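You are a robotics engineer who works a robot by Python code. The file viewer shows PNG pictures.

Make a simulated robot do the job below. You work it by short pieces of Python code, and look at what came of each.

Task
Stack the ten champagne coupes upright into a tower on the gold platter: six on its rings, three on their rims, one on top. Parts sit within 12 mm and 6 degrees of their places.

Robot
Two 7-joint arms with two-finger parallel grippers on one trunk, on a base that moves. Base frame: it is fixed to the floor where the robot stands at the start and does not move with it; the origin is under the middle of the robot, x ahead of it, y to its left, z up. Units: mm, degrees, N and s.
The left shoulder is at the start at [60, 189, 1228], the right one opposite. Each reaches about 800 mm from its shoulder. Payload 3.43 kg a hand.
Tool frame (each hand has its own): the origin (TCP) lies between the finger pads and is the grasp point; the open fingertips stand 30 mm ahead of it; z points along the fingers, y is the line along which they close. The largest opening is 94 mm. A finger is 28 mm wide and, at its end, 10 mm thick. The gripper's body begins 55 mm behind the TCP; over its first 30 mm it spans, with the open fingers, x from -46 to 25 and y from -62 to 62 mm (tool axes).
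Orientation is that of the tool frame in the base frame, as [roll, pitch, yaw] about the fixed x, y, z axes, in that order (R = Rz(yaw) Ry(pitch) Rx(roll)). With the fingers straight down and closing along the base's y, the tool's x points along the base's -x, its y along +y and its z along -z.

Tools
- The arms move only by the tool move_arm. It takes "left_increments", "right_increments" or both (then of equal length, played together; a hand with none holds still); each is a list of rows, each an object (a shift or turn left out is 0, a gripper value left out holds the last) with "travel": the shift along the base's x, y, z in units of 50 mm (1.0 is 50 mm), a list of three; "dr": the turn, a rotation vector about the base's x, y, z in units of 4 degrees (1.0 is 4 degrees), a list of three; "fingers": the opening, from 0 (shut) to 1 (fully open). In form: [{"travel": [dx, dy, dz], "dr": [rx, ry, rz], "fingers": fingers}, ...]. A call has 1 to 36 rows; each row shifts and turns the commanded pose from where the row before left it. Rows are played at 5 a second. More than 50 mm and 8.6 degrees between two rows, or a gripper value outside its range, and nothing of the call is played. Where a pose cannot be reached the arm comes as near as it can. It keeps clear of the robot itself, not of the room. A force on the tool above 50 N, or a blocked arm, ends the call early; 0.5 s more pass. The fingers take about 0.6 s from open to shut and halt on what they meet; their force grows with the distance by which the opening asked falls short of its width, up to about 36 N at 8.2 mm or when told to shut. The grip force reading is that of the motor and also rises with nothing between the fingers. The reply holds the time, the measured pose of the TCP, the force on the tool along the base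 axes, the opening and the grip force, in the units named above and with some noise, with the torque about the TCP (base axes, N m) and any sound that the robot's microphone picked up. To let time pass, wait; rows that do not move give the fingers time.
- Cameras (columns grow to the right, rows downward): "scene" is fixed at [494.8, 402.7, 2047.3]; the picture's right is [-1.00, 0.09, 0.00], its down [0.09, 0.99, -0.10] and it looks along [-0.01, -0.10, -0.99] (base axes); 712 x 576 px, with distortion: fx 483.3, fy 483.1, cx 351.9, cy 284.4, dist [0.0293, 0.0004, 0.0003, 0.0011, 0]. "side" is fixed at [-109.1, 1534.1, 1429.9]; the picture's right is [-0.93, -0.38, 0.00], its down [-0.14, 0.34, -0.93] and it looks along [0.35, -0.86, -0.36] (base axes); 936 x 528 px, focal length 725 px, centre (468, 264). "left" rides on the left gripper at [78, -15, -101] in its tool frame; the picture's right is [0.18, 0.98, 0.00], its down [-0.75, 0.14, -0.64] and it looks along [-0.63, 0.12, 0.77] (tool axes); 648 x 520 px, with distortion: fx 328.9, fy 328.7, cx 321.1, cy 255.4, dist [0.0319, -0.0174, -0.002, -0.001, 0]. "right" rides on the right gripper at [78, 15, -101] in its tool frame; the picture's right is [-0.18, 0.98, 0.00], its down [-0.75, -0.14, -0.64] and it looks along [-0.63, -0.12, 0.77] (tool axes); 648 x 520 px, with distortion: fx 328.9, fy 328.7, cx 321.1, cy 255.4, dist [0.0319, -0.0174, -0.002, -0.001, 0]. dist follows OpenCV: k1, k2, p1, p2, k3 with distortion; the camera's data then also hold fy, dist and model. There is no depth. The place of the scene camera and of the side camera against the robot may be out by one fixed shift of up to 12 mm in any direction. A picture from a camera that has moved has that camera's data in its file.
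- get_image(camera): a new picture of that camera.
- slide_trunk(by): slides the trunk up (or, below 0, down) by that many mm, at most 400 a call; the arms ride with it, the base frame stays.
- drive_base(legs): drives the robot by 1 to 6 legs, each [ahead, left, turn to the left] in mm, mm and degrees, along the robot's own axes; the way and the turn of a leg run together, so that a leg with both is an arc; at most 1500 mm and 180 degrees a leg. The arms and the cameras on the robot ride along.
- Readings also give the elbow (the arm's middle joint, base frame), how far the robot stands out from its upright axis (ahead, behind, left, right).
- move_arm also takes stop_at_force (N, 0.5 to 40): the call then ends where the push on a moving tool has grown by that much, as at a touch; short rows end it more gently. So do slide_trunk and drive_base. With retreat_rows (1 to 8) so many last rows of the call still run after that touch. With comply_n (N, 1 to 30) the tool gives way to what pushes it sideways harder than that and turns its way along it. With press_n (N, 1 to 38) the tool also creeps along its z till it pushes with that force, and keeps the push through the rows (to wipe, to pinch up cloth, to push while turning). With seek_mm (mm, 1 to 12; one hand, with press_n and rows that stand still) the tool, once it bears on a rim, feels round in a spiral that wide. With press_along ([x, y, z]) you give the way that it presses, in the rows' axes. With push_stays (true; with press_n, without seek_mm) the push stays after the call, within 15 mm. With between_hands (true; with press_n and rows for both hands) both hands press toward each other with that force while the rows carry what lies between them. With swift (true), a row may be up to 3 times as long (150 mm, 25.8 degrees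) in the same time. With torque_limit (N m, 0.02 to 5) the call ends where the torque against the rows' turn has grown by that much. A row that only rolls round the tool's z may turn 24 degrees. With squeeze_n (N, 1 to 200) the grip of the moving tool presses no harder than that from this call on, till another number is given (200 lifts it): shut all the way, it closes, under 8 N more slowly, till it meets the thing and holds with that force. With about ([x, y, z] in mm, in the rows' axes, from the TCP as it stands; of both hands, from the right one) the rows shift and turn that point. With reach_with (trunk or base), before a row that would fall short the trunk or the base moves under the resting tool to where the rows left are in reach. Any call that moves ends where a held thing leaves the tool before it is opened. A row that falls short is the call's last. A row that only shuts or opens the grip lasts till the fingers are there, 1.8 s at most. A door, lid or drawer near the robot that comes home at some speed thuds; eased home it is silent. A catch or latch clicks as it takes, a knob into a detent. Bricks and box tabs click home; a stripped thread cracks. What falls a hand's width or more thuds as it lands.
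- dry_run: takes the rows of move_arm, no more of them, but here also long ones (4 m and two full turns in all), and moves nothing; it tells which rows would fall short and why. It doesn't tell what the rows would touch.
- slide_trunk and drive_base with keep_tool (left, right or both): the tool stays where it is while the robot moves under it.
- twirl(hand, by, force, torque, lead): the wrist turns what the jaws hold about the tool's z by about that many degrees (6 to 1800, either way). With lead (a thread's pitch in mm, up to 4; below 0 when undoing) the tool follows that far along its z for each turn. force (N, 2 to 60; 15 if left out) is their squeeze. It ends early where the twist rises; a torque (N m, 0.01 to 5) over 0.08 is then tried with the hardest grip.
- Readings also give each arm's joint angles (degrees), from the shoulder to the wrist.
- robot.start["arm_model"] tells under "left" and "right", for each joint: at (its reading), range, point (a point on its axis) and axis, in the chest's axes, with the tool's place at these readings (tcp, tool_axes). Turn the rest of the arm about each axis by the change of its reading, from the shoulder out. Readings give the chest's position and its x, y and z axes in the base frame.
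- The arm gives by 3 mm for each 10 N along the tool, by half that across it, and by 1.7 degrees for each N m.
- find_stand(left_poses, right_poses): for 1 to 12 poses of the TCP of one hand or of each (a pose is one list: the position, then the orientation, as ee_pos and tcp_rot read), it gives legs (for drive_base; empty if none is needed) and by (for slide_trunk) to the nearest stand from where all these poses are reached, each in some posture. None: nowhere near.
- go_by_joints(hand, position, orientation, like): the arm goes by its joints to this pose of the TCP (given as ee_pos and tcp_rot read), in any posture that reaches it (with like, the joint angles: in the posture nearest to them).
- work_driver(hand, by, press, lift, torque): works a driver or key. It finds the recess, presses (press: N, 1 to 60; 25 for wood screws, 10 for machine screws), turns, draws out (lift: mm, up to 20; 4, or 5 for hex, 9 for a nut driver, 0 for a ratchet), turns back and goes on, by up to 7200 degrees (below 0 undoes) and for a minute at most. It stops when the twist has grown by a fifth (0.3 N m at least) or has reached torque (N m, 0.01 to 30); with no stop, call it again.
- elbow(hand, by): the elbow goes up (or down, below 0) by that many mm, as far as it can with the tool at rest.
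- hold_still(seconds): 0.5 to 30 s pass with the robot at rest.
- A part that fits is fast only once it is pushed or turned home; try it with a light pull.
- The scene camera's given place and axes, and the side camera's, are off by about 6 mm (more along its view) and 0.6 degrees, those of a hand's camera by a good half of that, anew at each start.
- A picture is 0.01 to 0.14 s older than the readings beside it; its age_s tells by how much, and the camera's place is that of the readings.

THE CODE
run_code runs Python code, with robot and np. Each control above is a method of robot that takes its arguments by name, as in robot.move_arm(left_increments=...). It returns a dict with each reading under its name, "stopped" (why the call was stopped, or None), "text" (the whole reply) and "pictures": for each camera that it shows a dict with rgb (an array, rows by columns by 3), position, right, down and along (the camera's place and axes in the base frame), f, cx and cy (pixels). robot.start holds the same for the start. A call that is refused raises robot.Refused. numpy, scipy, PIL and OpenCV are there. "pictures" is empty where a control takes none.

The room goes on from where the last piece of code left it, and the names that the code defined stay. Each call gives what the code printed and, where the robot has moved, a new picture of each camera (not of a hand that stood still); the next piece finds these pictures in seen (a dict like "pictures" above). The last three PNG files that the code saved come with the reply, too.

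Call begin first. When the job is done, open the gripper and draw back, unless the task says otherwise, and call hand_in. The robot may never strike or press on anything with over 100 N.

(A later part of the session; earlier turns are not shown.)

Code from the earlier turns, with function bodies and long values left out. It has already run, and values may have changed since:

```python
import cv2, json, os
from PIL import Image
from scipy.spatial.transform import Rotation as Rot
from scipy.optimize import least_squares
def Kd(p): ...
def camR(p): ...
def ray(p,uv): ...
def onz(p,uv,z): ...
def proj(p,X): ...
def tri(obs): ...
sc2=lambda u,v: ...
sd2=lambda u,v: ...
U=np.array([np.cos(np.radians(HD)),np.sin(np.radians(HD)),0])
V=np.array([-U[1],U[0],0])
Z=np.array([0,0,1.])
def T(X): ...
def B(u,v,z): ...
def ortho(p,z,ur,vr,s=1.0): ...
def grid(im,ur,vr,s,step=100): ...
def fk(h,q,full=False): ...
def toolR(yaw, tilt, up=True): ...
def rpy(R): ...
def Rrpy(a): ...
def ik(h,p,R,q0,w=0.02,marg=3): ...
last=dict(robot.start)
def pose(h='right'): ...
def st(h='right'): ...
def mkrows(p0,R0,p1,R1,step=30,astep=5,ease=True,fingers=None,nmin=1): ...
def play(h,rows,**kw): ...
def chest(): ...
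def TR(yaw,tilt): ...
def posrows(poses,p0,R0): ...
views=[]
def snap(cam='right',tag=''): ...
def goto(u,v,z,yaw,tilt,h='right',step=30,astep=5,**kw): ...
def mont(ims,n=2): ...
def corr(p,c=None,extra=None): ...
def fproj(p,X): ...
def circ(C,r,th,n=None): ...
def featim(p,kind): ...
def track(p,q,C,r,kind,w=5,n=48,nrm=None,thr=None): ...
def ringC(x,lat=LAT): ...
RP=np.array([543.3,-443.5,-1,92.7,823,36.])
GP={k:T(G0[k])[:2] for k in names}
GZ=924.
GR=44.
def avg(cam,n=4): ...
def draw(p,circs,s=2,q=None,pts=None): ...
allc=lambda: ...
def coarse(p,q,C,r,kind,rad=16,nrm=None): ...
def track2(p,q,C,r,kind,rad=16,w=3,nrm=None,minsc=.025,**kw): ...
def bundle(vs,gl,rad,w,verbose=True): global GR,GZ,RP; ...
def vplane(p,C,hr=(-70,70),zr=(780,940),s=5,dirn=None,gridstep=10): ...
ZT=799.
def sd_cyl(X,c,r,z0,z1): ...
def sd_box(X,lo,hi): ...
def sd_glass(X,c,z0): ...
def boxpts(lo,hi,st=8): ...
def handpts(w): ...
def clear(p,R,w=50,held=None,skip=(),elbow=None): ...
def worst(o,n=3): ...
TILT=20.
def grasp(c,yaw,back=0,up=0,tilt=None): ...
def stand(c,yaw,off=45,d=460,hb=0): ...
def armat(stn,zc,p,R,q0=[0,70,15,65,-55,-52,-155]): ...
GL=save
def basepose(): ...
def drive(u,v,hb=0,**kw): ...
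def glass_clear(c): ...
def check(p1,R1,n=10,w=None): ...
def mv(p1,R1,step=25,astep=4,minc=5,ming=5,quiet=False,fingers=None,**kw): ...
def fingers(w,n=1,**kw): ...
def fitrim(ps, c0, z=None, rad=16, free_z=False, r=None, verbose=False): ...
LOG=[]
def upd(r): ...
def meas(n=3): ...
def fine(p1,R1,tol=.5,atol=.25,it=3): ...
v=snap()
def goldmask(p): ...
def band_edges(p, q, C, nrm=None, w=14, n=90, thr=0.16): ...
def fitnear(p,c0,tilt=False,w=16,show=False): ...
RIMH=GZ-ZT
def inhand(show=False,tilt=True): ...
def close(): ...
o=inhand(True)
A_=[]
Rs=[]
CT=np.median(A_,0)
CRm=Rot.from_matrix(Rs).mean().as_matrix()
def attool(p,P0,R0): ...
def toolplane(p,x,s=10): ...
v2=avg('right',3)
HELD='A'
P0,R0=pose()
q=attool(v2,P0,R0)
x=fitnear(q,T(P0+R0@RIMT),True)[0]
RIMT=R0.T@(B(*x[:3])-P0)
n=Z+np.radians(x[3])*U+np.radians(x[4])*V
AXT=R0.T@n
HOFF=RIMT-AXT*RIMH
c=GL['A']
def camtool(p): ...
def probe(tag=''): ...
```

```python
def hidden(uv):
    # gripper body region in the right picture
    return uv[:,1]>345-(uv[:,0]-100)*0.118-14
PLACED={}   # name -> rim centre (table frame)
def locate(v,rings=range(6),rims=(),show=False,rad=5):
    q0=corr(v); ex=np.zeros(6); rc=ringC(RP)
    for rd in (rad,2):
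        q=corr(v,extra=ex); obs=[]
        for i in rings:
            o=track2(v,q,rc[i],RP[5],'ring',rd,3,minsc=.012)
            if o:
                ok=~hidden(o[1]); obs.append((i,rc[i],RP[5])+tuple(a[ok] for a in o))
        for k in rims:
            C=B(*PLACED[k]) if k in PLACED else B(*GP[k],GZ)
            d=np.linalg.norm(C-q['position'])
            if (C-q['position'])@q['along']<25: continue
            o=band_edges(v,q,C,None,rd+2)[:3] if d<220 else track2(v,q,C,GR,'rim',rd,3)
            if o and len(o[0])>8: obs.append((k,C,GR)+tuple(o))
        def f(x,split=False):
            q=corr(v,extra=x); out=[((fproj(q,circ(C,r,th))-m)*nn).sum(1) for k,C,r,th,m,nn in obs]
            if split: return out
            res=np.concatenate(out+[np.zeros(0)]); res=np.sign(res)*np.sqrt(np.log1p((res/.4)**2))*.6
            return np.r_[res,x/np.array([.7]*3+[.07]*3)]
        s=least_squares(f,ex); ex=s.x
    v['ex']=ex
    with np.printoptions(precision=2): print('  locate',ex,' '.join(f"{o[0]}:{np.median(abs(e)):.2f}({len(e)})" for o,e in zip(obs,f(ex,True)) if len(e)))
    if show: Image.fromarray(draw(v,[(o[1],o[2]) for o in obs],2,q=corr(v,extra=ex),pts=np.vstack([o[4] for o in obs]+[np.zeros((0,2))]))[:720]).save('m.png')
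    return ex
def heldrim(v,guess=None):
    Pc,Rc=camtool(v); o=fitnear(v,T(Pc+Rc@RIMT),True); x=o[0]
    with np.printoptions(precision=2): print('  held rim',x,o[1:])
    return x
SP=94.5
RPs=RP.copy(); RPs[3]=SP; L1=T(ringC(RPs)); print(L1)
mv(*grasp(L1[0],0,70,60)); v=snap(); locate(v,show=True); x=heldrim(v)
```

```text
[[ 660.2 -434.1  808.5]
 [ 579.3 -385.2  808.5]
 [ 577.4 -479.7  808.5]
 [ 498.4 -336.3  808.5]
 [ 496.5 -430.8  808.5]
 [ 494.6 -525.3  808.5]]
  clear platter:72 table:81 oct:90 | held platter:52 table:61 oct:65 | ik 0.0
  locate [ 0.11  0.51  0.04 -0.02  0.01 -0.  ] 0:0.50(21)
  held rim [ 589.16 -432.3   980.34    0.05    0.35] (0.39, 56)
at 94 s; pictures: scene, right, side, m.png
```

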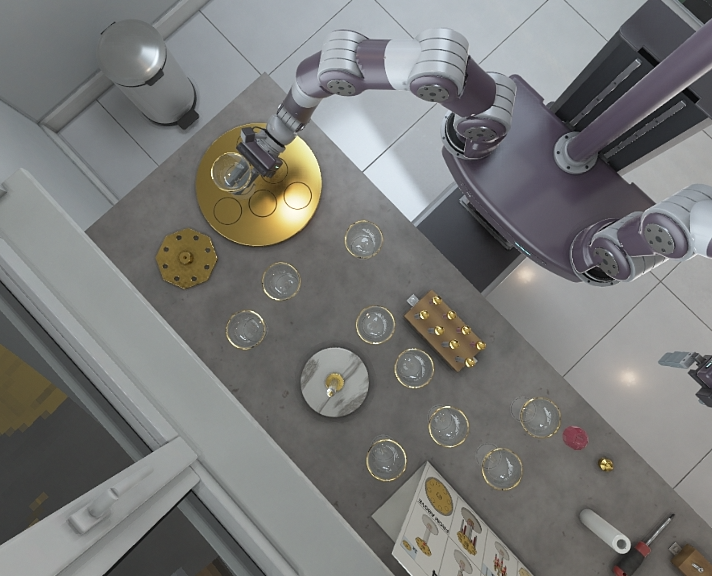

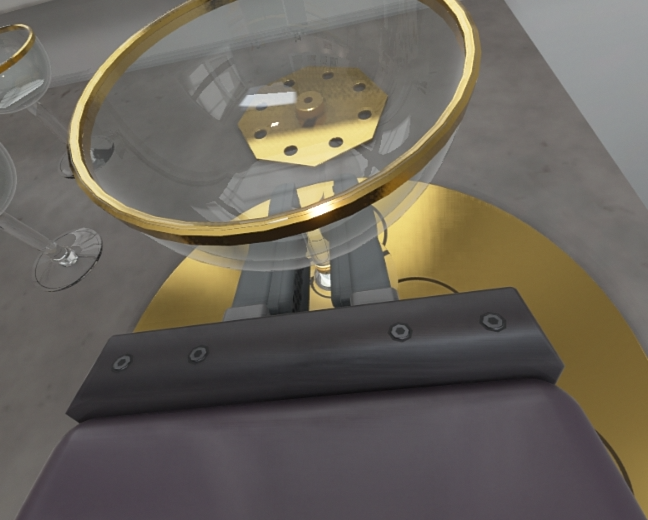

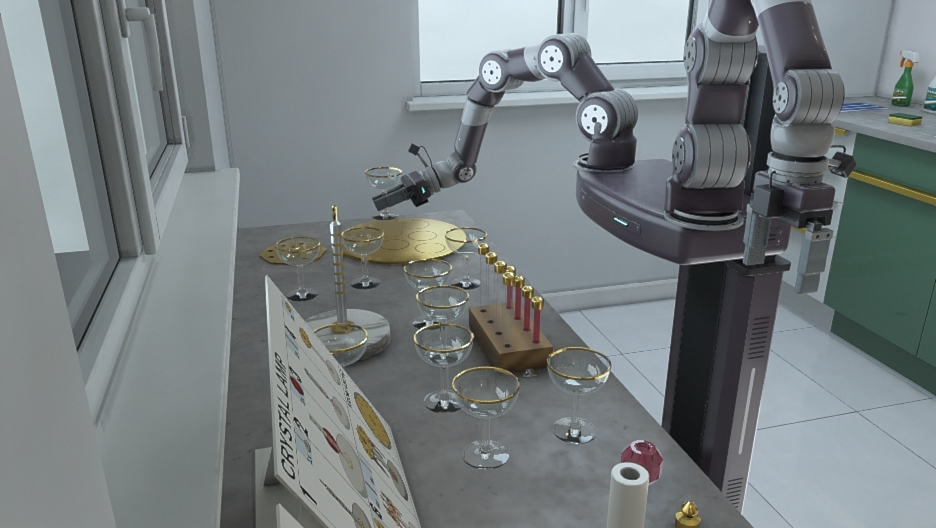

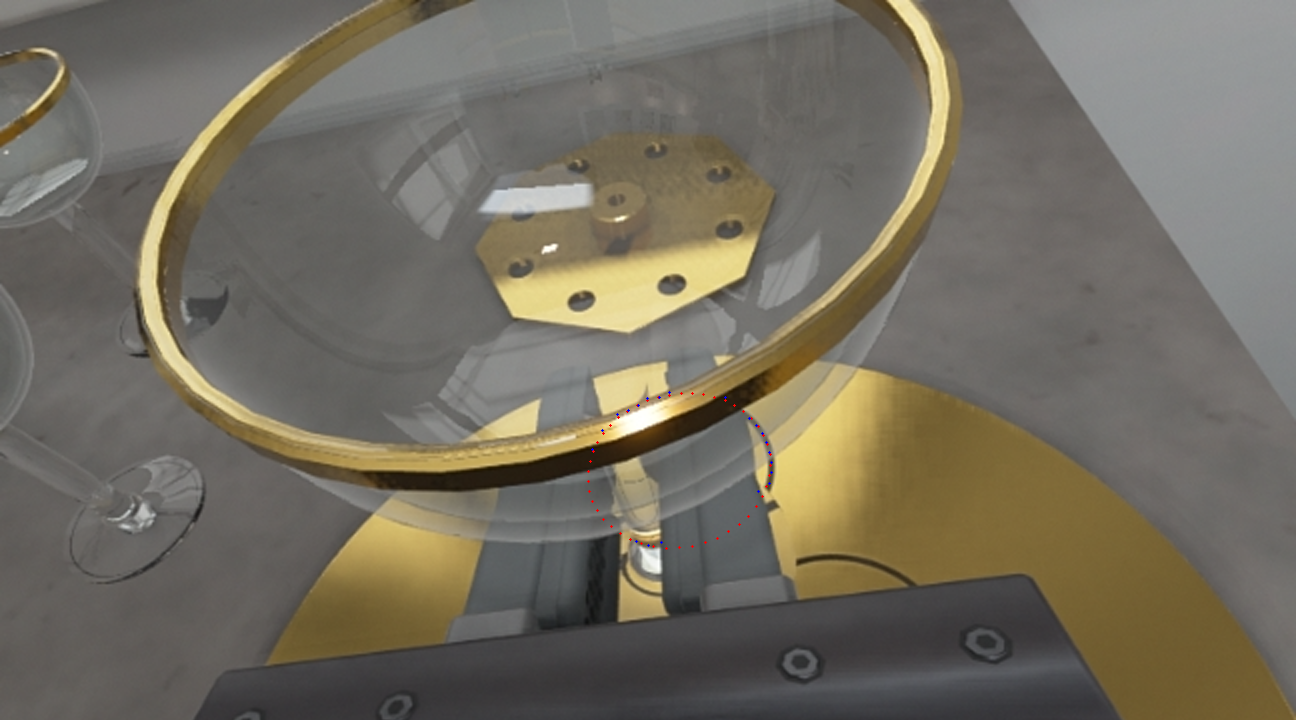

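```python
def heldpose(c,yaw,back=0,up=0,side=0):
    R=TR(yaw,TILT); a=R@AXT; a/=np.linalg.norm(a); R=Rot.from_rotvec(np.cross(a,Z)).as_matrix()@R
    y=np.radians(yaw)
    return B(c[0]-back*np.cos(y)-side*np.sin(y),c[1]-back*np.sin(y)+side*np.cos(y),c[2]+up)-R@HOFF,R
def step(d,rv=(0,0,0),sp=2.,**kw):
    d=B(*d); n=max(2,int(np.ceil(np.linalg.norm(d)/sp)))
    r=play('right',[{'travel':list(map(float,d/50/n)),'dr':list(map(float,np.array(rv)/4/n))}]*n,**kw); return r
def footnow():
    b=snap(); Pc,Rc=camtool(b); P0,R0=pose(); return T((Pc+Rc@HOFF+P0+R0@HOFF)/2),b
def tiltnow():
    a=T(pose()[1]@AXT); return np.degrees(a[:2])
def touch(maxd=8,thr=1.8,per=.4):
    z0=pose()[0][2]; n=int(maxd/per)
    r=upd(robot.move_arm(right_increments=[{'travel':[0,0,-per/50]}]*n,stop_at_force=thr))
    print('  touch:',r['stopped'],'dz',round(pose()[0][2]-z0,1),'F',r['right_wrist_force']); return r
def force(s=.8):
    r=upd(robot.hold_still(seconds=s)); 
    return [l for l in r['text'].split('\n') if 'right' in l and ('force' in l or 'moment' in l)]
tg=L1[0]
mv(*heldpose(tg,0,0,25),step=15); e,b=footnow(); print(e,tiltnow())
for k,up in enumerate((15,9,6,4.5)):
    d=tg+[0,0,up]-e; step(d); m,b=footnow(); e=(e+d)+(m-e-d)/(k+2); print(m,e,tiltnow())
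print(force()); print(last['text'])
```

```text
clear platter:46 table:55 oct:72 | held platter:26 table:35 oct:50 | ik 0.0
[ 658.6 -434.2  831.8] [-0.1  0.2]
[ 660.9 -433.6  823.7] [ 660.5 -433.9  823.6] [ 0.3 -0.2]
[ 660.6 -433.7  817.8] [ 660.3 -434.   817.6] [ 0.3 -0.2]
[ 660.9 -434.2  814.9] [ 660.3 -434.2  814.6] [ 0.2 -0.2]
[ 659.6 -433.9  814.3] [ 660.  -434.1  813.3] [ 0.2 -0.2]
['right_wrist_force: [0.0, 0.1, -1.3]', 'right_mean force: [0.23, -0.09, -1.31]', 'right_moment: [0.0, -0.01, 0.0]', 'right_finger_force: 12.7']
time_s: 100.7
left_ee_pos: [-157.1, 561.7, 1082.3]
left_tcp_rot: [-179.9, -0.2, -141.3]
left_wrist_force: [0.8, 0.7, -0.2]
left_mean force: [-0.14, -0.1, -0.08]
left_moment: [0.0, 0.01, -0.01]
left_grip_width: 94.1
left_finger_force: 0.2
left_joint angles: [76.1, -4.0, 21.1, 116.9, 0.0, 46.0, -76.1]
left_elbow: [-65.6, 363.7, 1449.8]
right_ee_pos: [783.6, 63.3, 859.1]
right_tcp_rot: [-179.0, -69.8, 37.1]
right_wrist_force: [0.0, 0.1, -1.3]
right_mean force: [0.23, -0.09, -1.31]
right_moment: [0.0, -0.01, 0.0]
right_grip_width: 16.2
right_finger_force: 12.7
right_joint angles: [46.6, 62.3, 39.2, 52.7, -57.2, -53.5, -156.8]
right_elbow: [483.4, -34.4, 1157.6]
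trunk travel left (down, up): [-723.0, 267.0]
robot x, y, heading: [30.0, 114.0, 38.7]
stands out: [587.0, 254.0, 529.0, 557.0]
chest position: [34.3, 115.5, 1151.5]
chest axes: [[0.7816, 0.6238, -0.0009], [-0.6238, 0.7816, 0.0006], [0.0011, 0.0001, 1.0]]
at 101 s; pictures: scene, right, side
```

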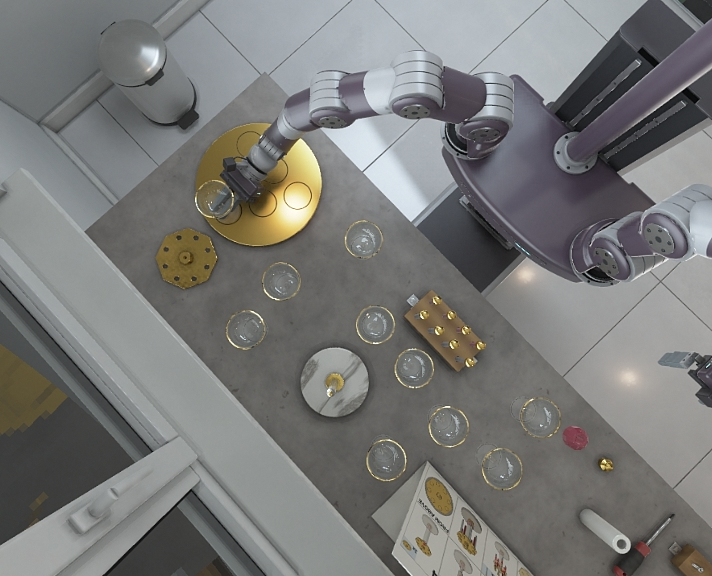

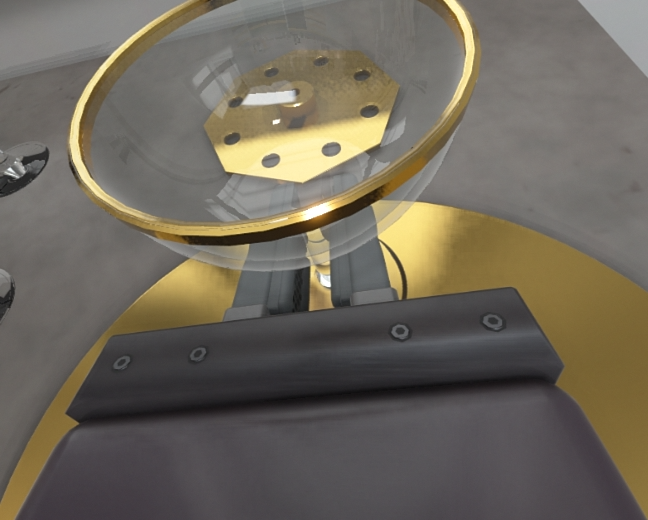

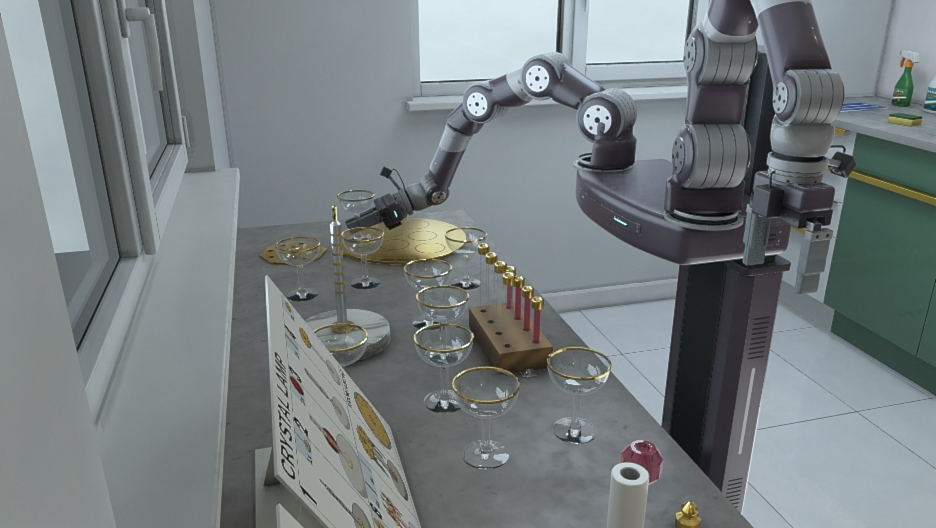

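```python
def force(s=.8):
    r=upd(robot.hold_still(seconds=s)); return np.array(r['right_mean force'])
touch(9,1.8,.35); print(force(),footnow()[0],tiltnow()); v=snap(); x=heldrim(v)
```

```text
touch: stopped in row 19 (right hand): the force on the tool changed by as much as was asked; the commanded pose now lies on the row's line, as far along as the tool got dz -3.5 F [0.3, -0.3, 0.5]
[-0.1 -0.4  0.6] [ 660.2 -434.8  809.9] [ 0.2 -0.2]
  held rim [ 660.24 -435.28  921.77    0.03    0.05] (0.27, 58)
at 106 s; pictures: scene, right, side
```

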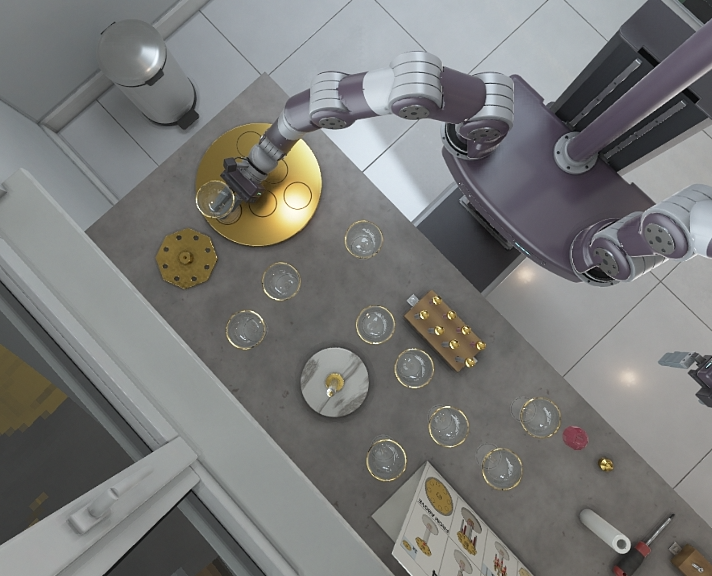

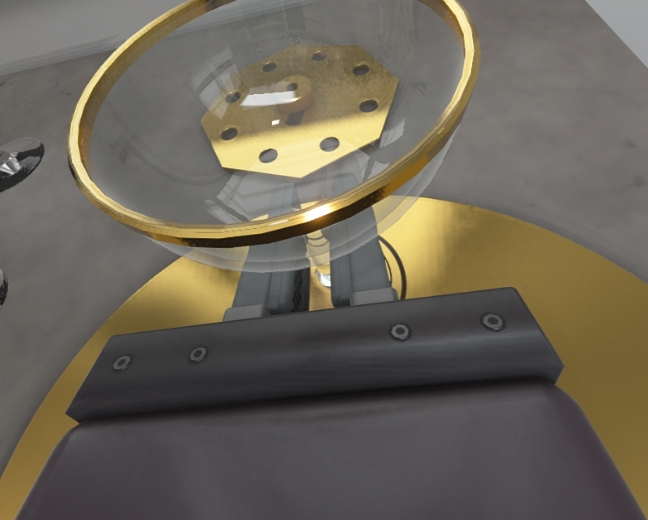

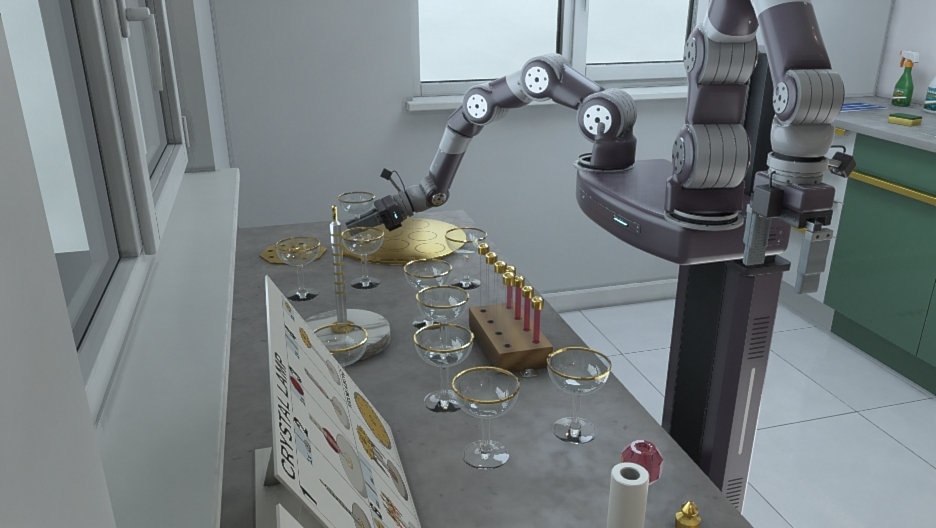

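```python
def release(w=40):
    global HELD
    rows=[{'fingers':x/94} for x in (19.5,19.5,21,24,28,34,w,w)]
    upd(robot.move_arm(right_increments=rows)); st()
    b=snap(); Pc,Rc=camtool(b); P0,R0=pose(); GL[HELD]=T((Pc+Rc@HOFF+P0+R0@HOFF)/2); k=HELD; HELD=None
    PLACED[k]=GL[k]+[0,0,RIMH]; return k
def retreat(back=90,up=15):
    p,R=pose(); h=R[:,2]*[1,1,0]; h/=np.linalg.norm(h)
    mv(p-h*back+Z*up,R,step=12,minc=3,stop_at_force=3)
k=release(); retreat(); mv(*grasp(L1[0],0,130,130)); fingers(56)
v=snap(); locate(v,show=True); print(fitnear(v,PLACED['A']),fitrim([v],PLACED['A'],z=921.5,free_z=True),L1[0])
```

```text
t=108.4 stop=None T=[ 655.5 -435.4  854. ] yaw=-0.1 tilt=20.2 roll=-0.10 q=[46.5, 63.2, 39.3, 52.0, -56.9, -53.7, -157.3] w=40.1 gf=0.1 F=[-0.1, -0.4, 0.0] M=[0.0, 0.02, 0.0] base=[30.0, 114.0, 38.7] chest=[34.1, 115.5, 1151.5]
  clear A:9 platter:22 table:31 | held  | ik 0.0
  clear A:33 platter:37 table:46 | held  | ik 0.0
  locate [ 0.48  0.02  0.27 -0.01  0.03 -0.  ] 0:0.07(46) 1:0.04(29)
(array([ 663.1, -434.3,  918. ,    0. ,    0. ]), 0.2, 37) (array([ 659.9, -434.1,  921.1]), 0.21545474693700922, 31) [ 660.2 -434.1  808.5]
at 115 s; pictures: scene, right, side, m.png
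```

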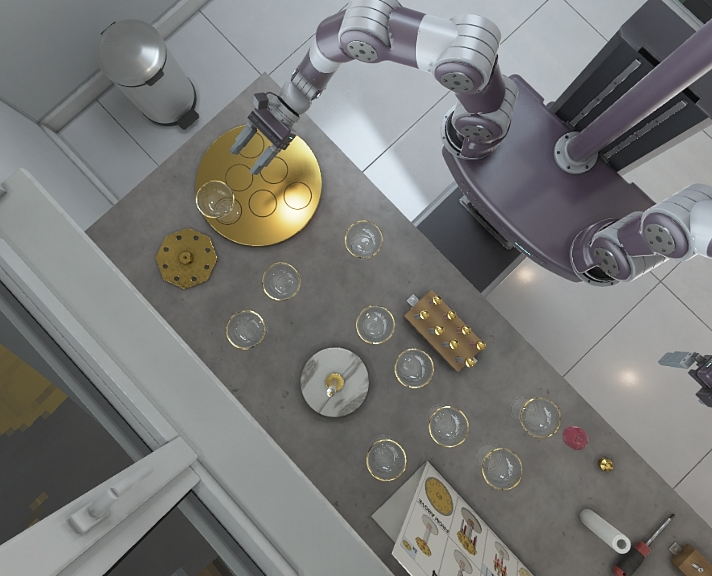

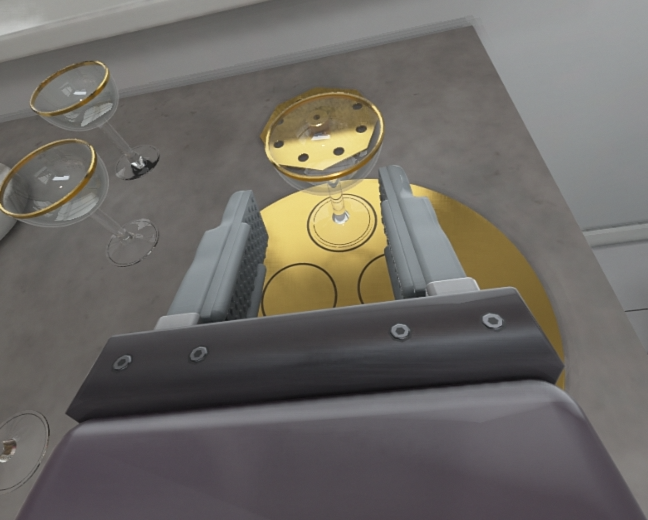

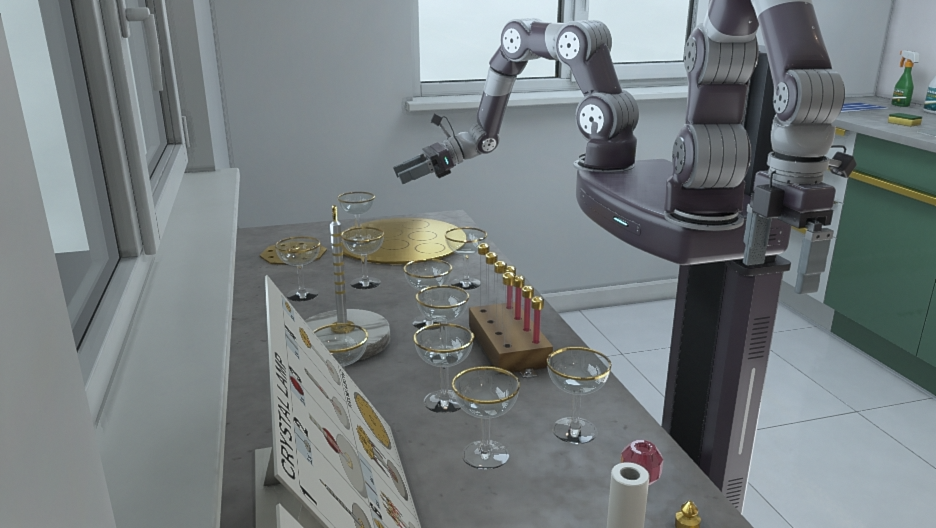

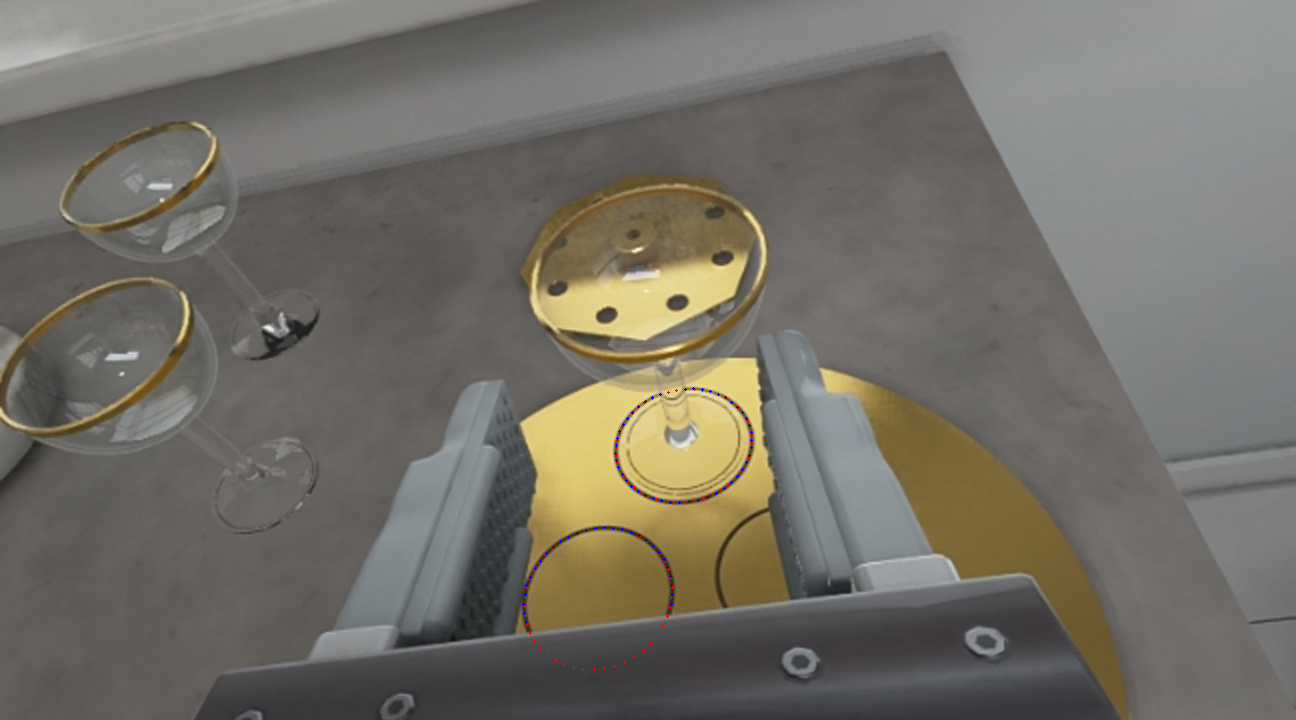

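```python
PLACED['A']=np.array([660.0,-434.3,921.3]); GL['A']=PLACED['A']-[0,0,RIMH]
YC=-1.67; SG=4.
def dsafe(u,v,minc=25):
    b=basepose(); d=B(u-b[0],v-b[1],0); p0,R=pose(); el=np.array(last['right_elbow']); out={}; og={}
    for s in np.linspace(0,1,max(3,int(np.linalg.norm(d)/15))):
        for k,x in clear(p0+d*s,R,last['right_grip_width'],held=HELD,elbow=el+d*s).items(): out[k]=min(out.get(k,1e9),x)
        if HELD:
            for k,x in glass_clear(T(p0+d*s+R@HOFF)).items(): og[k]=min(og.get(k,1e9),x)
    print('  drive clear',worst(out),'| held',worst(og))
    assert min(out.values())>minc and (not og or min(og.values())>minc) and u<=216
    drive(u,v,0)
    assert not last['stopped']
def survey(show=False):
    s=avg('scene',2); o=[]
    for k in GL:
        if k==HELD: continue
        c0=PLACED[k] if k in PLACED else np.r_[GP[k],GZ]
        c,e,n=fitrim([s],c0,z=c0[2],rad=3)
        o.append(f"{k}:"+('?' if c is None else f"{c[0]-c0[0]:.1f},{c[1]-c0[1]:.1f}({n})"))
    print('  survey',' '.join(o))
def gpose(k,yaw,back=0,up=0):
    p,R=grasp(GL[k],yaw,back,up); return p-R[:,1]*YC,R
def look(k,yaw,back=110,up=130):
    mv(*gpose(k,yaw,back,up)); v=snap(); c,e,n=fitrim([v],GP[k],rad=8)
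    print('  look',k,c,e,n,'shift',None if c is None else c[:2]-GP[k])
    assert c is not None and n>=22 and e<.4 and np.linalg.norm(c[:2]-GP[k])<4
    GP[k]=(GP[k]+c[:2])/2; GL[k]=np.r_[GP[k],ZT]
def partial(k):
    v=snap(); q=corr(v); th,m,nn,wd=band_edges(v,q,B(*GP[k],GZ),None,14)
    if len(th)<10: return None
    s=least_squares(lambda y:((fproj(q,circ(B(y[0],y[1],GZ),GR,th))-m)*nn).sum(1),GP[k],loss='soft_l1',f_scale=.5)
    return s.x-GP[k],round(float(np.median(abs(s.fun))),2),len(th)
def approach(k,yaw):
    mv(*gpose(k,yaw,92,60)); mv(*gpose(k,yaw,75,10),step=15)
    o=partial(k); print('  standoff',o); assert o is not None and np.linalg.norm(o[0])<4 and o[1]<1
    mv(*gpose(k,yaw,25,2),step=8,stop_at_force=4)
    o=partial(k); print('  half in',o); assert o is not None and np.linalg.norm(o[0])<4 and o[1]<1
    want=np.array([66.0,YC,-19.6]) # rim centre in the tool frame
    for i in range(3):
        v=snap(); P0,R0=pose(); q=attool(v,P0,R0); x=fitnear(q,np.r_[GP[k],GZ],False)[0]; d=T(B(*x[:3])-P0-R0@want)
        print('  centre',d.round(2).tolist())
        if i and np.abs(R0.T@B(*d))[1]<.35 and np.linalg.norm(d)<1.2: break
        if i==2: assert np.linalg.norm(d)<2; break
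        assert np.linalg.norm(d)<30
        r=step(d,sp=5,stop_at_force=4); assert not r['stopped']
def holdfit():
    global RIMT,AXT,HOFF
    v=snap(); P0,R0=pose(); o=fitnear(attool(v,P0,R0),T(P0+R0@RIMT),True); x=o[0]; assert o[1]<.7 and o[2]>35
    RIMT=R0.T@(B(*x[:3])-P0); n=Z+np.radians(x[3])*U+np.radians(x[4])*V; AXT=R0.T@n/np.linalg.norm(n); HOFF=RIMT-AXT*RIMH
    print('  in hand',RIMT.round(2).tolist(),AXT.round(3).tolist(),o[1:],'w',last['right_grip_width'])
def take(k,lift=30):
    global HELD
    close(); assert 14<last['right_grip_width']<18.5; holdfit(); HELD=k
    p,R=pose(); play('right',mkrows(p,R,p+[0,0,lift],R,6)); print('  load',force(.6)); holdfit()
dsafe(*stand(GL['B'],35,50)[:2]); survey()
look('B',35); approach('B',35); take('B')
```

```text
drive clear A:77 platter:149 table:158 | held 
base [-200.9   76.1    0.3]
  survey A:? B:-0.0,-0.0(18) C:-0.5,0.3(20) D:-0.1,0.3(23) E:0.1,-0.0(23) F:0.0,-0.2(31) G:0.1,-0.1(32) H:-0.1,-0.3(39) I:-0.0,0.3(36) J:-0.2,-0.2(24)
  clear B:60 table:149 platter:158 | held  | ik 0.0
  look B [ 469.  -120.8  911.8] 0.1625980913582577 48 shift [-1.   0.9]
  clear B:23 table:79 platter:105 | held  | ik 0.0
  clear B:20 table:29 platter:78 | held  | ik 0.0
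  standoff (array([-0.7, -1.3]), 0.22, 30)
  clear B:17 table:21 platter:74 | held  | ik 0.0
  half in (array([ 0.4, -1.4]), 0.73, 37)
  centre [19.17, 13.15, 0.51]
  centre [0.23, 1.29, -1.2]
  centre [0.44, 0.48, -0.1]
t=133.4 stop=None T=[ 465.4 -126.4  843. ] yaw=35.2 tilt=20.4 roll=-0.14 q=[15.7, 70.6, 35.0, 43.0, -65.6, -52.8, -149.6] w=15.6 gf=14.7 F=[0.4, -0.2, -0.2] M=[-0.02, 0.01, 0.0] base=[-205.2, -62.9, 38.5] chest=[-203.1, -64.4, 1150.8]
  in hand [66.27, -2.0, -18.48] [0.934, -0.01, -0.357] (0.6, 46) w 15.6
  load [ 0.   0.1 -1.5]
Traceback (most recent call last):
  File "code31", line 57, in <module>
    look('B',35); approach('B',35); take('B')
                                    ~~~~^^^^^
  File "code31", line 55, in take
    p,R=pose(); play('right',mkrows(p,R,p+[0,0,lift],R,6)); print('  load',force(.6)); holdfit()
                                                                                       ~~~~~~~^^
  File "code31", line 49, in holdfit
    v=snap(); P0,R0=pose(); o=fitnear(attool(v,P0,R0),T(P0+R0@RIMT),True); x=o[0]; assert o[1]<.7 and o[2]>35
                                                                                          ^^^^^^^^^^^^^^^^^^^
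AssertionError
at 136 s; pictures: scene, right, left, side
```

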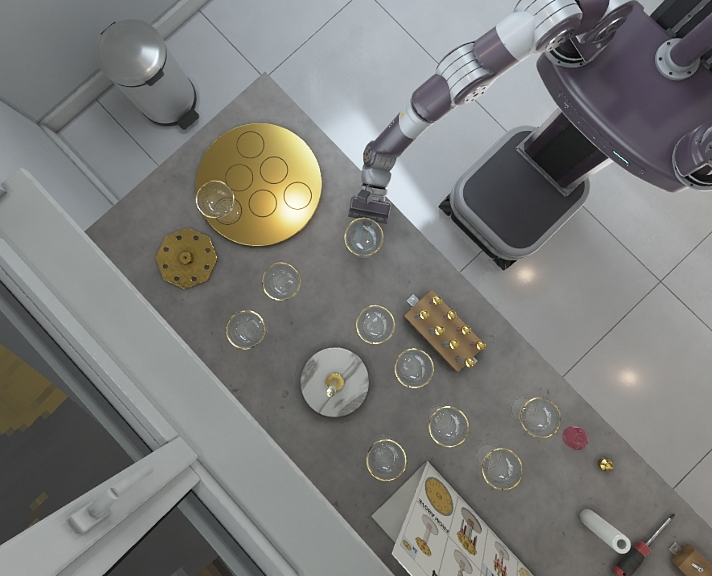

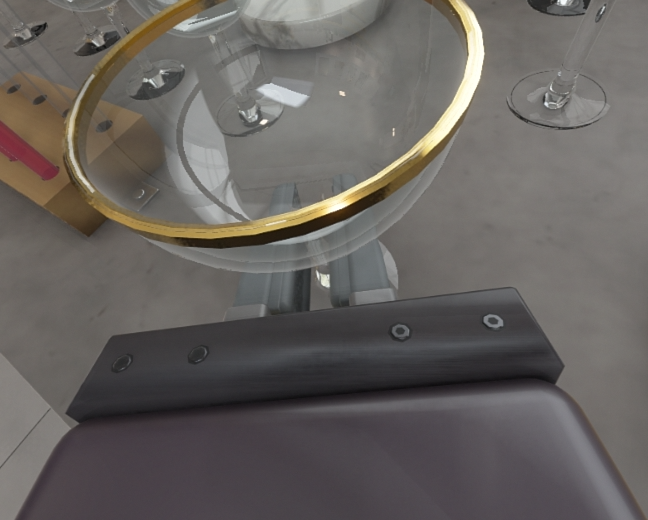

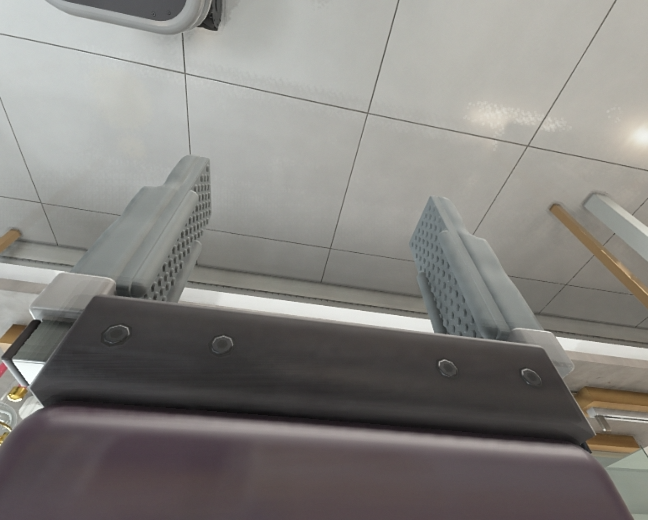

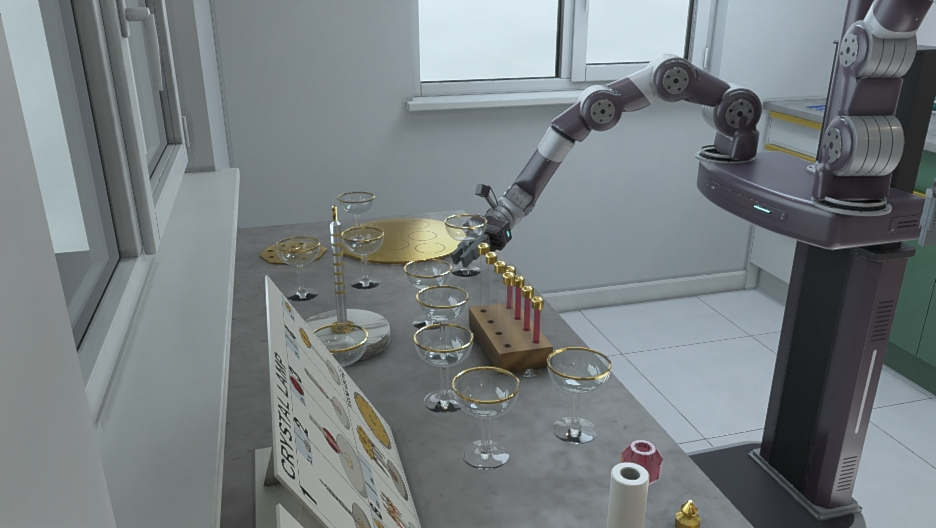

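```python
p,R=pose(); mv(p+[0,0,50],R,step=15)
stn=stand(L1[2],0,48,470); print(stn); b=basepose()
c=L1[2]+[b[0]-stn[0],b[1]-stn[1],0]
mv(*heldpose(c,0,50,70)); holdfit()
dsafe(*stn[:2]); 
def overlay(v,extra=(),s=2,h=720):
    Pc,Rc=camtool(v); cs=[(B(*PLACED[k]),GR) for k in PLACED]+[(Pc+Rc@RIMT,GR,Rc@AXT)]+list(extra)
    Image.fromarray(draw(v,cs,s,q=corr(v,extra=v.get('ex')))[:h]).save('m.png')
def gaps(e):
    return ' '.join(f"{k}:{np.hypot(*(GL[k][:2]-e[:2]))-91:.1f}" for k in PLACED if abs(GL[k][2]-e[2])<40 and np.hypot(*(GL[k][:2]-e[:2]))<130)
def hover(tg,yaw,away,ups=(14,9,6,4.5),offs=(14,6,2,0)):
    # away: unit direction (u,v) pointing from the neighbours
    away=np.r_[np.array(away,float)/np.linalg.norm(away),0]
    mv(*heldpose(tg+away*30,yaw,0,22),step=12,ming=8)
    e,b=footnow(); t=tiltnow(); print('  ',e,t)
    for k,(up,of) in enumerate(zip(ups,offs)):
        d=tg+[0,0,up]+away*of-e; t=tiltnow()
        rv=B(t[1],-t[0],0)*.7 if k<2 and np.linalg.norm(t)>.3 else (0,0,0)
        r=step(d,rv,sp=3,stop_at_force=2.5); assert not r['stopped']
        m,b=footnow(); e=(e+d)+(m-e-d)/min(k+2,3); print('  ',m,e,tiltnow(),gaps(e))
    return e,b
e,b=hover(L1[2],0,(-1,-.5)); print(force()); overlay(b)
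```

```text
clear table:50 platter:86 E:125 | held table:30 E:114 platter:125 | ik 0.0
[ 7.5 59.6  0. ]
  clear platter:91 table:98 E:128 | held platter:70 table:78 E:129 | ik 0.0
  in hand [65.39, -1.65, -17.75] [0.933, 0.014, -0.36] (0.69, 55) w 15.6
  drive clear A:63 platter:92 table:101 | held A:68 platter:71 table:80
base [ 3.6 60.9  0.3]
  clear platter:44 table:53 A:57 | held platter:23 table:32 A:37 | ik 0.0
   [ 551.5 -494.   829.9] [-0.  -0.4]
   [ 565.1 -485.1  822.6] [ 565.  -485.5  822.6] [0.2 0.3] A:16.9
   [ 571.2 -480.8  817.4] [ 571.7 -481.9  817.5] [0.2 0.3] A:9.3
   [ 576.8 -481.8  813.6] [ 576.  -481.   814.2] [-0.3 -0.1] A:5.1
   [ 577.2 -481.1  812.9] [ 577.3 -480.2  813. ] [-0.3 -0.1] A:3.6
[-0.1  0.  -1.2]
at 151 s; pictures: scene, right, left, side, m.png
```

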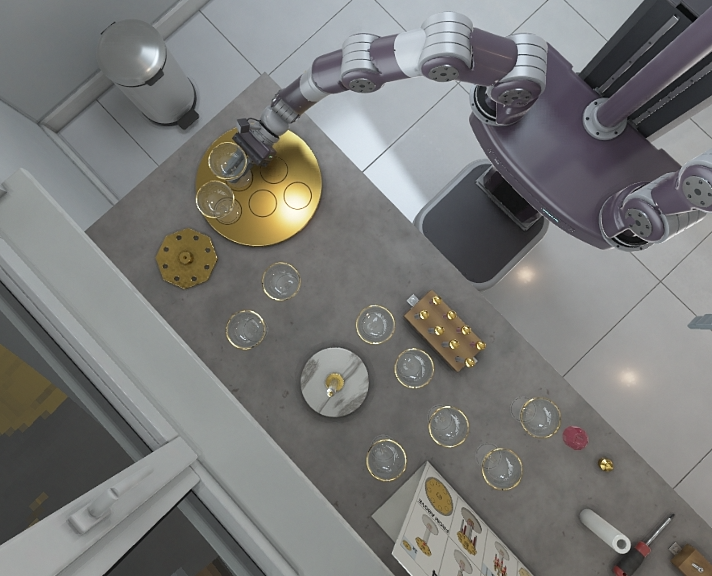

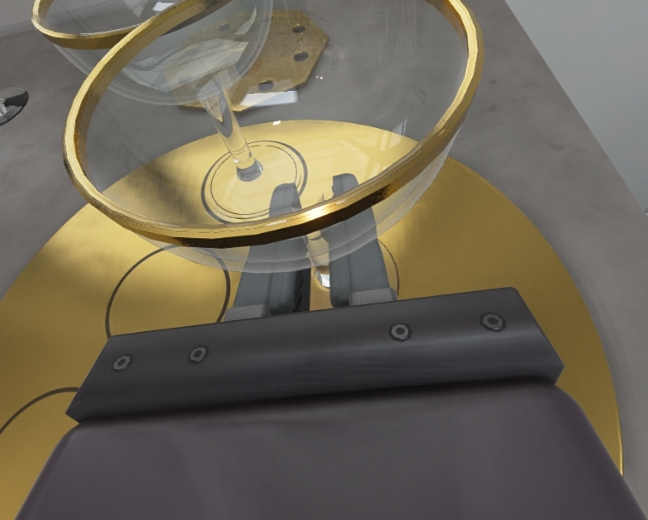

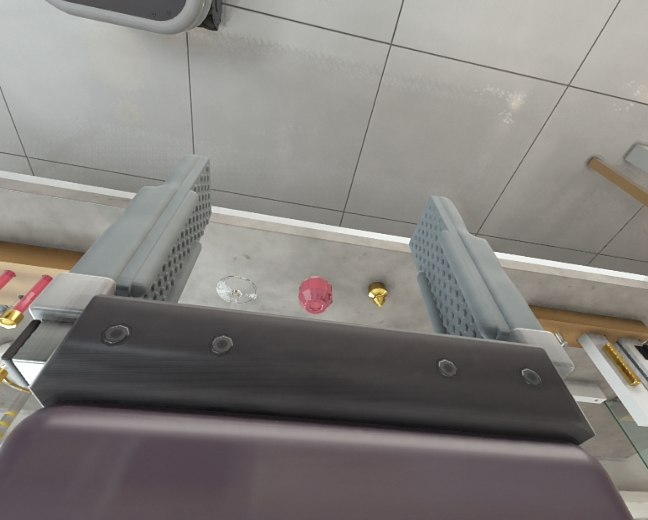

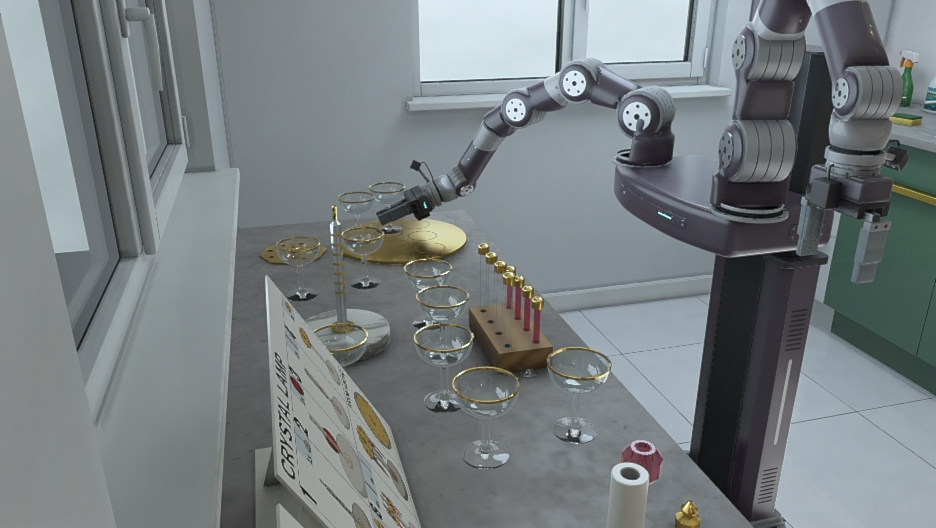

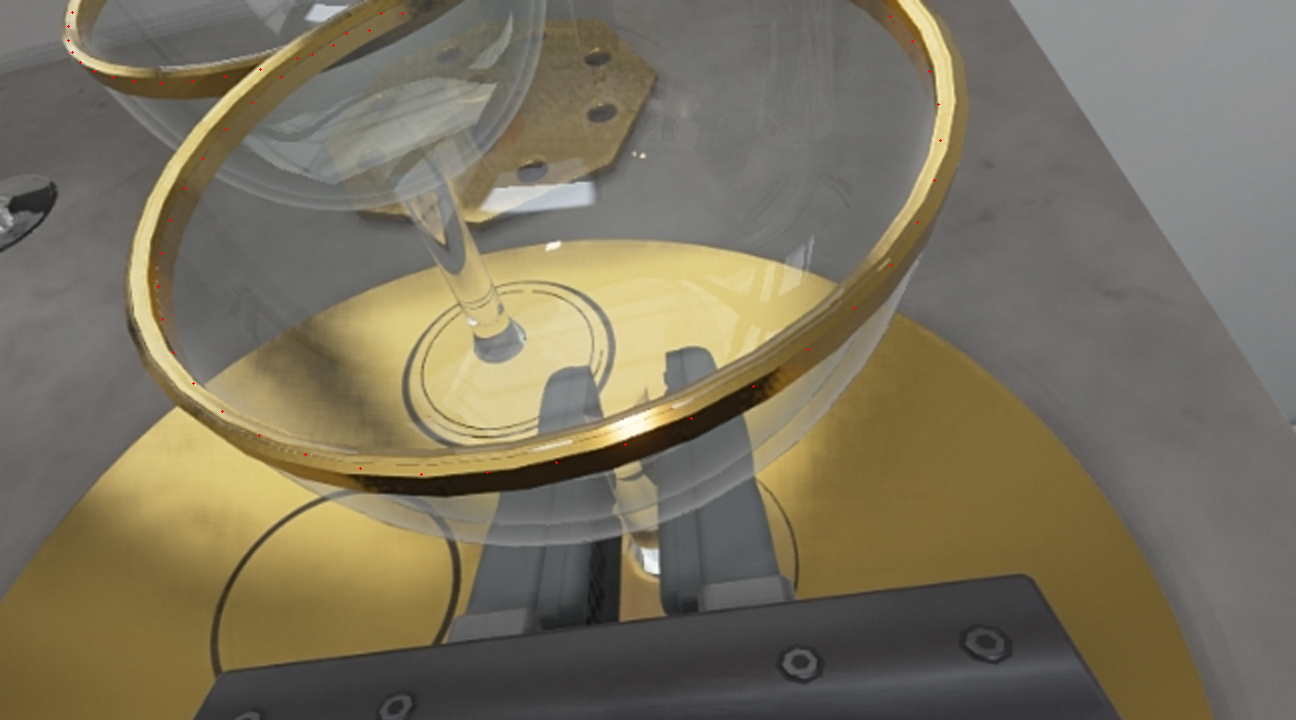

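```python
L=[l for l in LOG if l['pics'] and 'right' in l['pics']]
for i,l in enumerate(L): print(i,l['t'],T(l['pos']),end=' | ')
def fitband(p,x0,free=(0,1,2),show=False):
    q=corr(p); x=np.array(x0,float); free=list(free)
    nr=lambda x:(lambda n:n/np.linalg.norm(n))(Z+np.radians(x[3])*U+np.radians(x[4])*V)
    for ww in (12,8,6):
        th,m,nn,wd=band_edges(p,q,B(*x[:3]),nr(x),ww)
        def f(y):
            z=x.copy(); z[free]=y; return ((fproj(q,circ(B(*z[:3]),z[5],th,nr(z)))-m)*nn).sum(1)
        s=least_squares(f,x[free],loss='soft_l1',f_scale=.5); x[free]=s.x
    if show: Image.fromarray(draw(p,[(B(*x[:3]),x[5],nr(x))],2,pts=m)[:620]).save('m.png')
    return x,round(float(np.median(abs(s.fun))),2),len(th)
print()
P0,R0=np.zeros(3),TR(0,20)
cand=[l for l in L if 135<l['t']<142]
with np.printoptions(precision=2):
  for l in [{'t':'A','pics':{'right':v2}}]+cand:
    p=dict(l['pics']['right']); p['cam']='right'; p=attool(p,P0,R0); x0=np.r_[T(R0@RIMT),0,0,GR]
    for fr in [(0,1,2),(0,1,2,3,4),(0,1,2,5)]: print(l['t'],fr,fitband(p,x0,fr,show=(fr==(0,1,2))))
```

```text
A (0, 1, 2) (array([ 5.59,  1.66, 68.01,  0.  ,  0.  , 44.02]), 0.37, 63)
A (0, 1, 2, 3, 4) (array([ 5.54,  1.68, 68.09, -0.01,  0.16, 44.02]), 0.37, 63)
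numpy/_core/fromnumeric.py:3860: RuntimeWarning: Mean of empty slice.
  return _methods._mean(a, axis=axis, dtype=dtype,
numpy/_core/_methods.py:144: RuntimeWarning: invalid value encountered in scalar divide
  ret = ret.dtype.type(ret / rcount)
A (0, 1, 2, 5) (array([-53.32, -10.92, 100.91,   0.  ,   0.  ,   9.49]), nan, 0)
at 151 s; pictures: m.png
```

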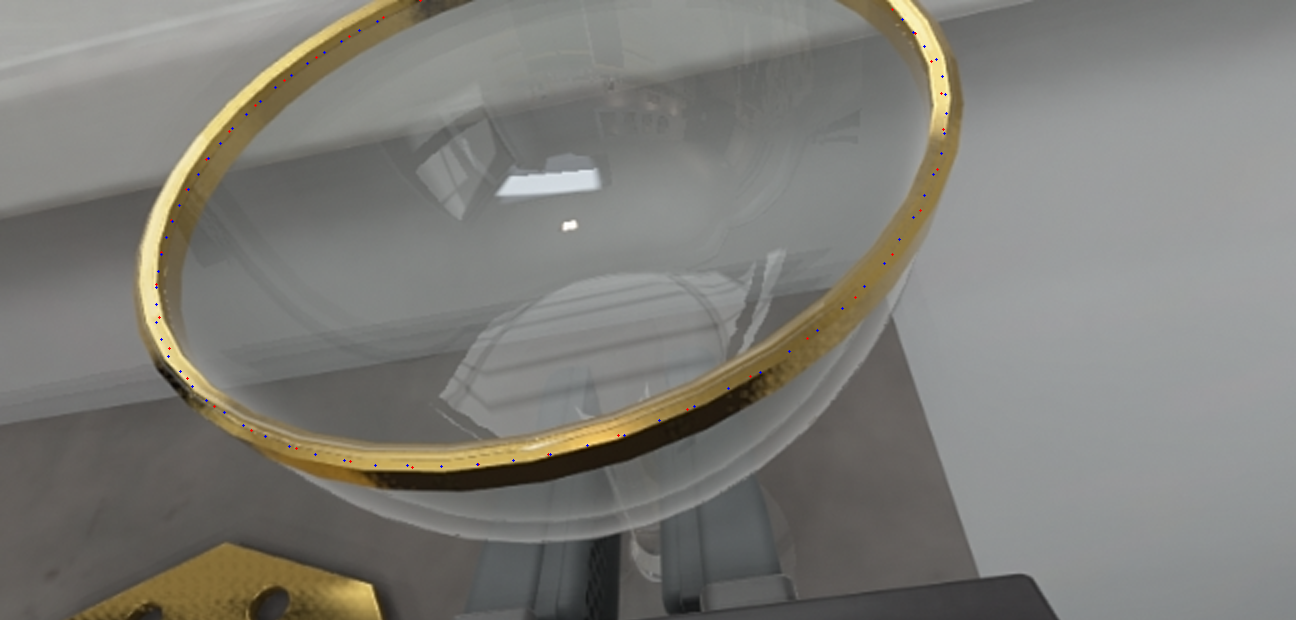

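```python
step((-25,-12,15),sp=5); p,R=pose(); mv(p+B(0,0,190),R)
v3=avg('right',2)
with np.printoptions(precision=2):
    p=attool(v3,P0,R0); x0=np.r_[T(R0@RIMT),0,0,GR]
    for fr in [(0,1,2),(0,1,2,3,4)]: print(fr,fitband(p,x0,fr,show=True))
```

```text
clear platter:43 A:47 table:52 | held platter:21 table:30 A:36 | ik 0.0
(0, 1, 2) (array([ 3.81,  1.57, 69.73,  0.  ,  0.  , 44.02]), 1.15, 60)
(0, 1, 2, 3, 4) (array([ 3.88,  1.73, 69.2 ,  0.69, -0.77, 44.02]), 1.07, 60)
at 155 s; pictures: scene, right, side, m.png
```

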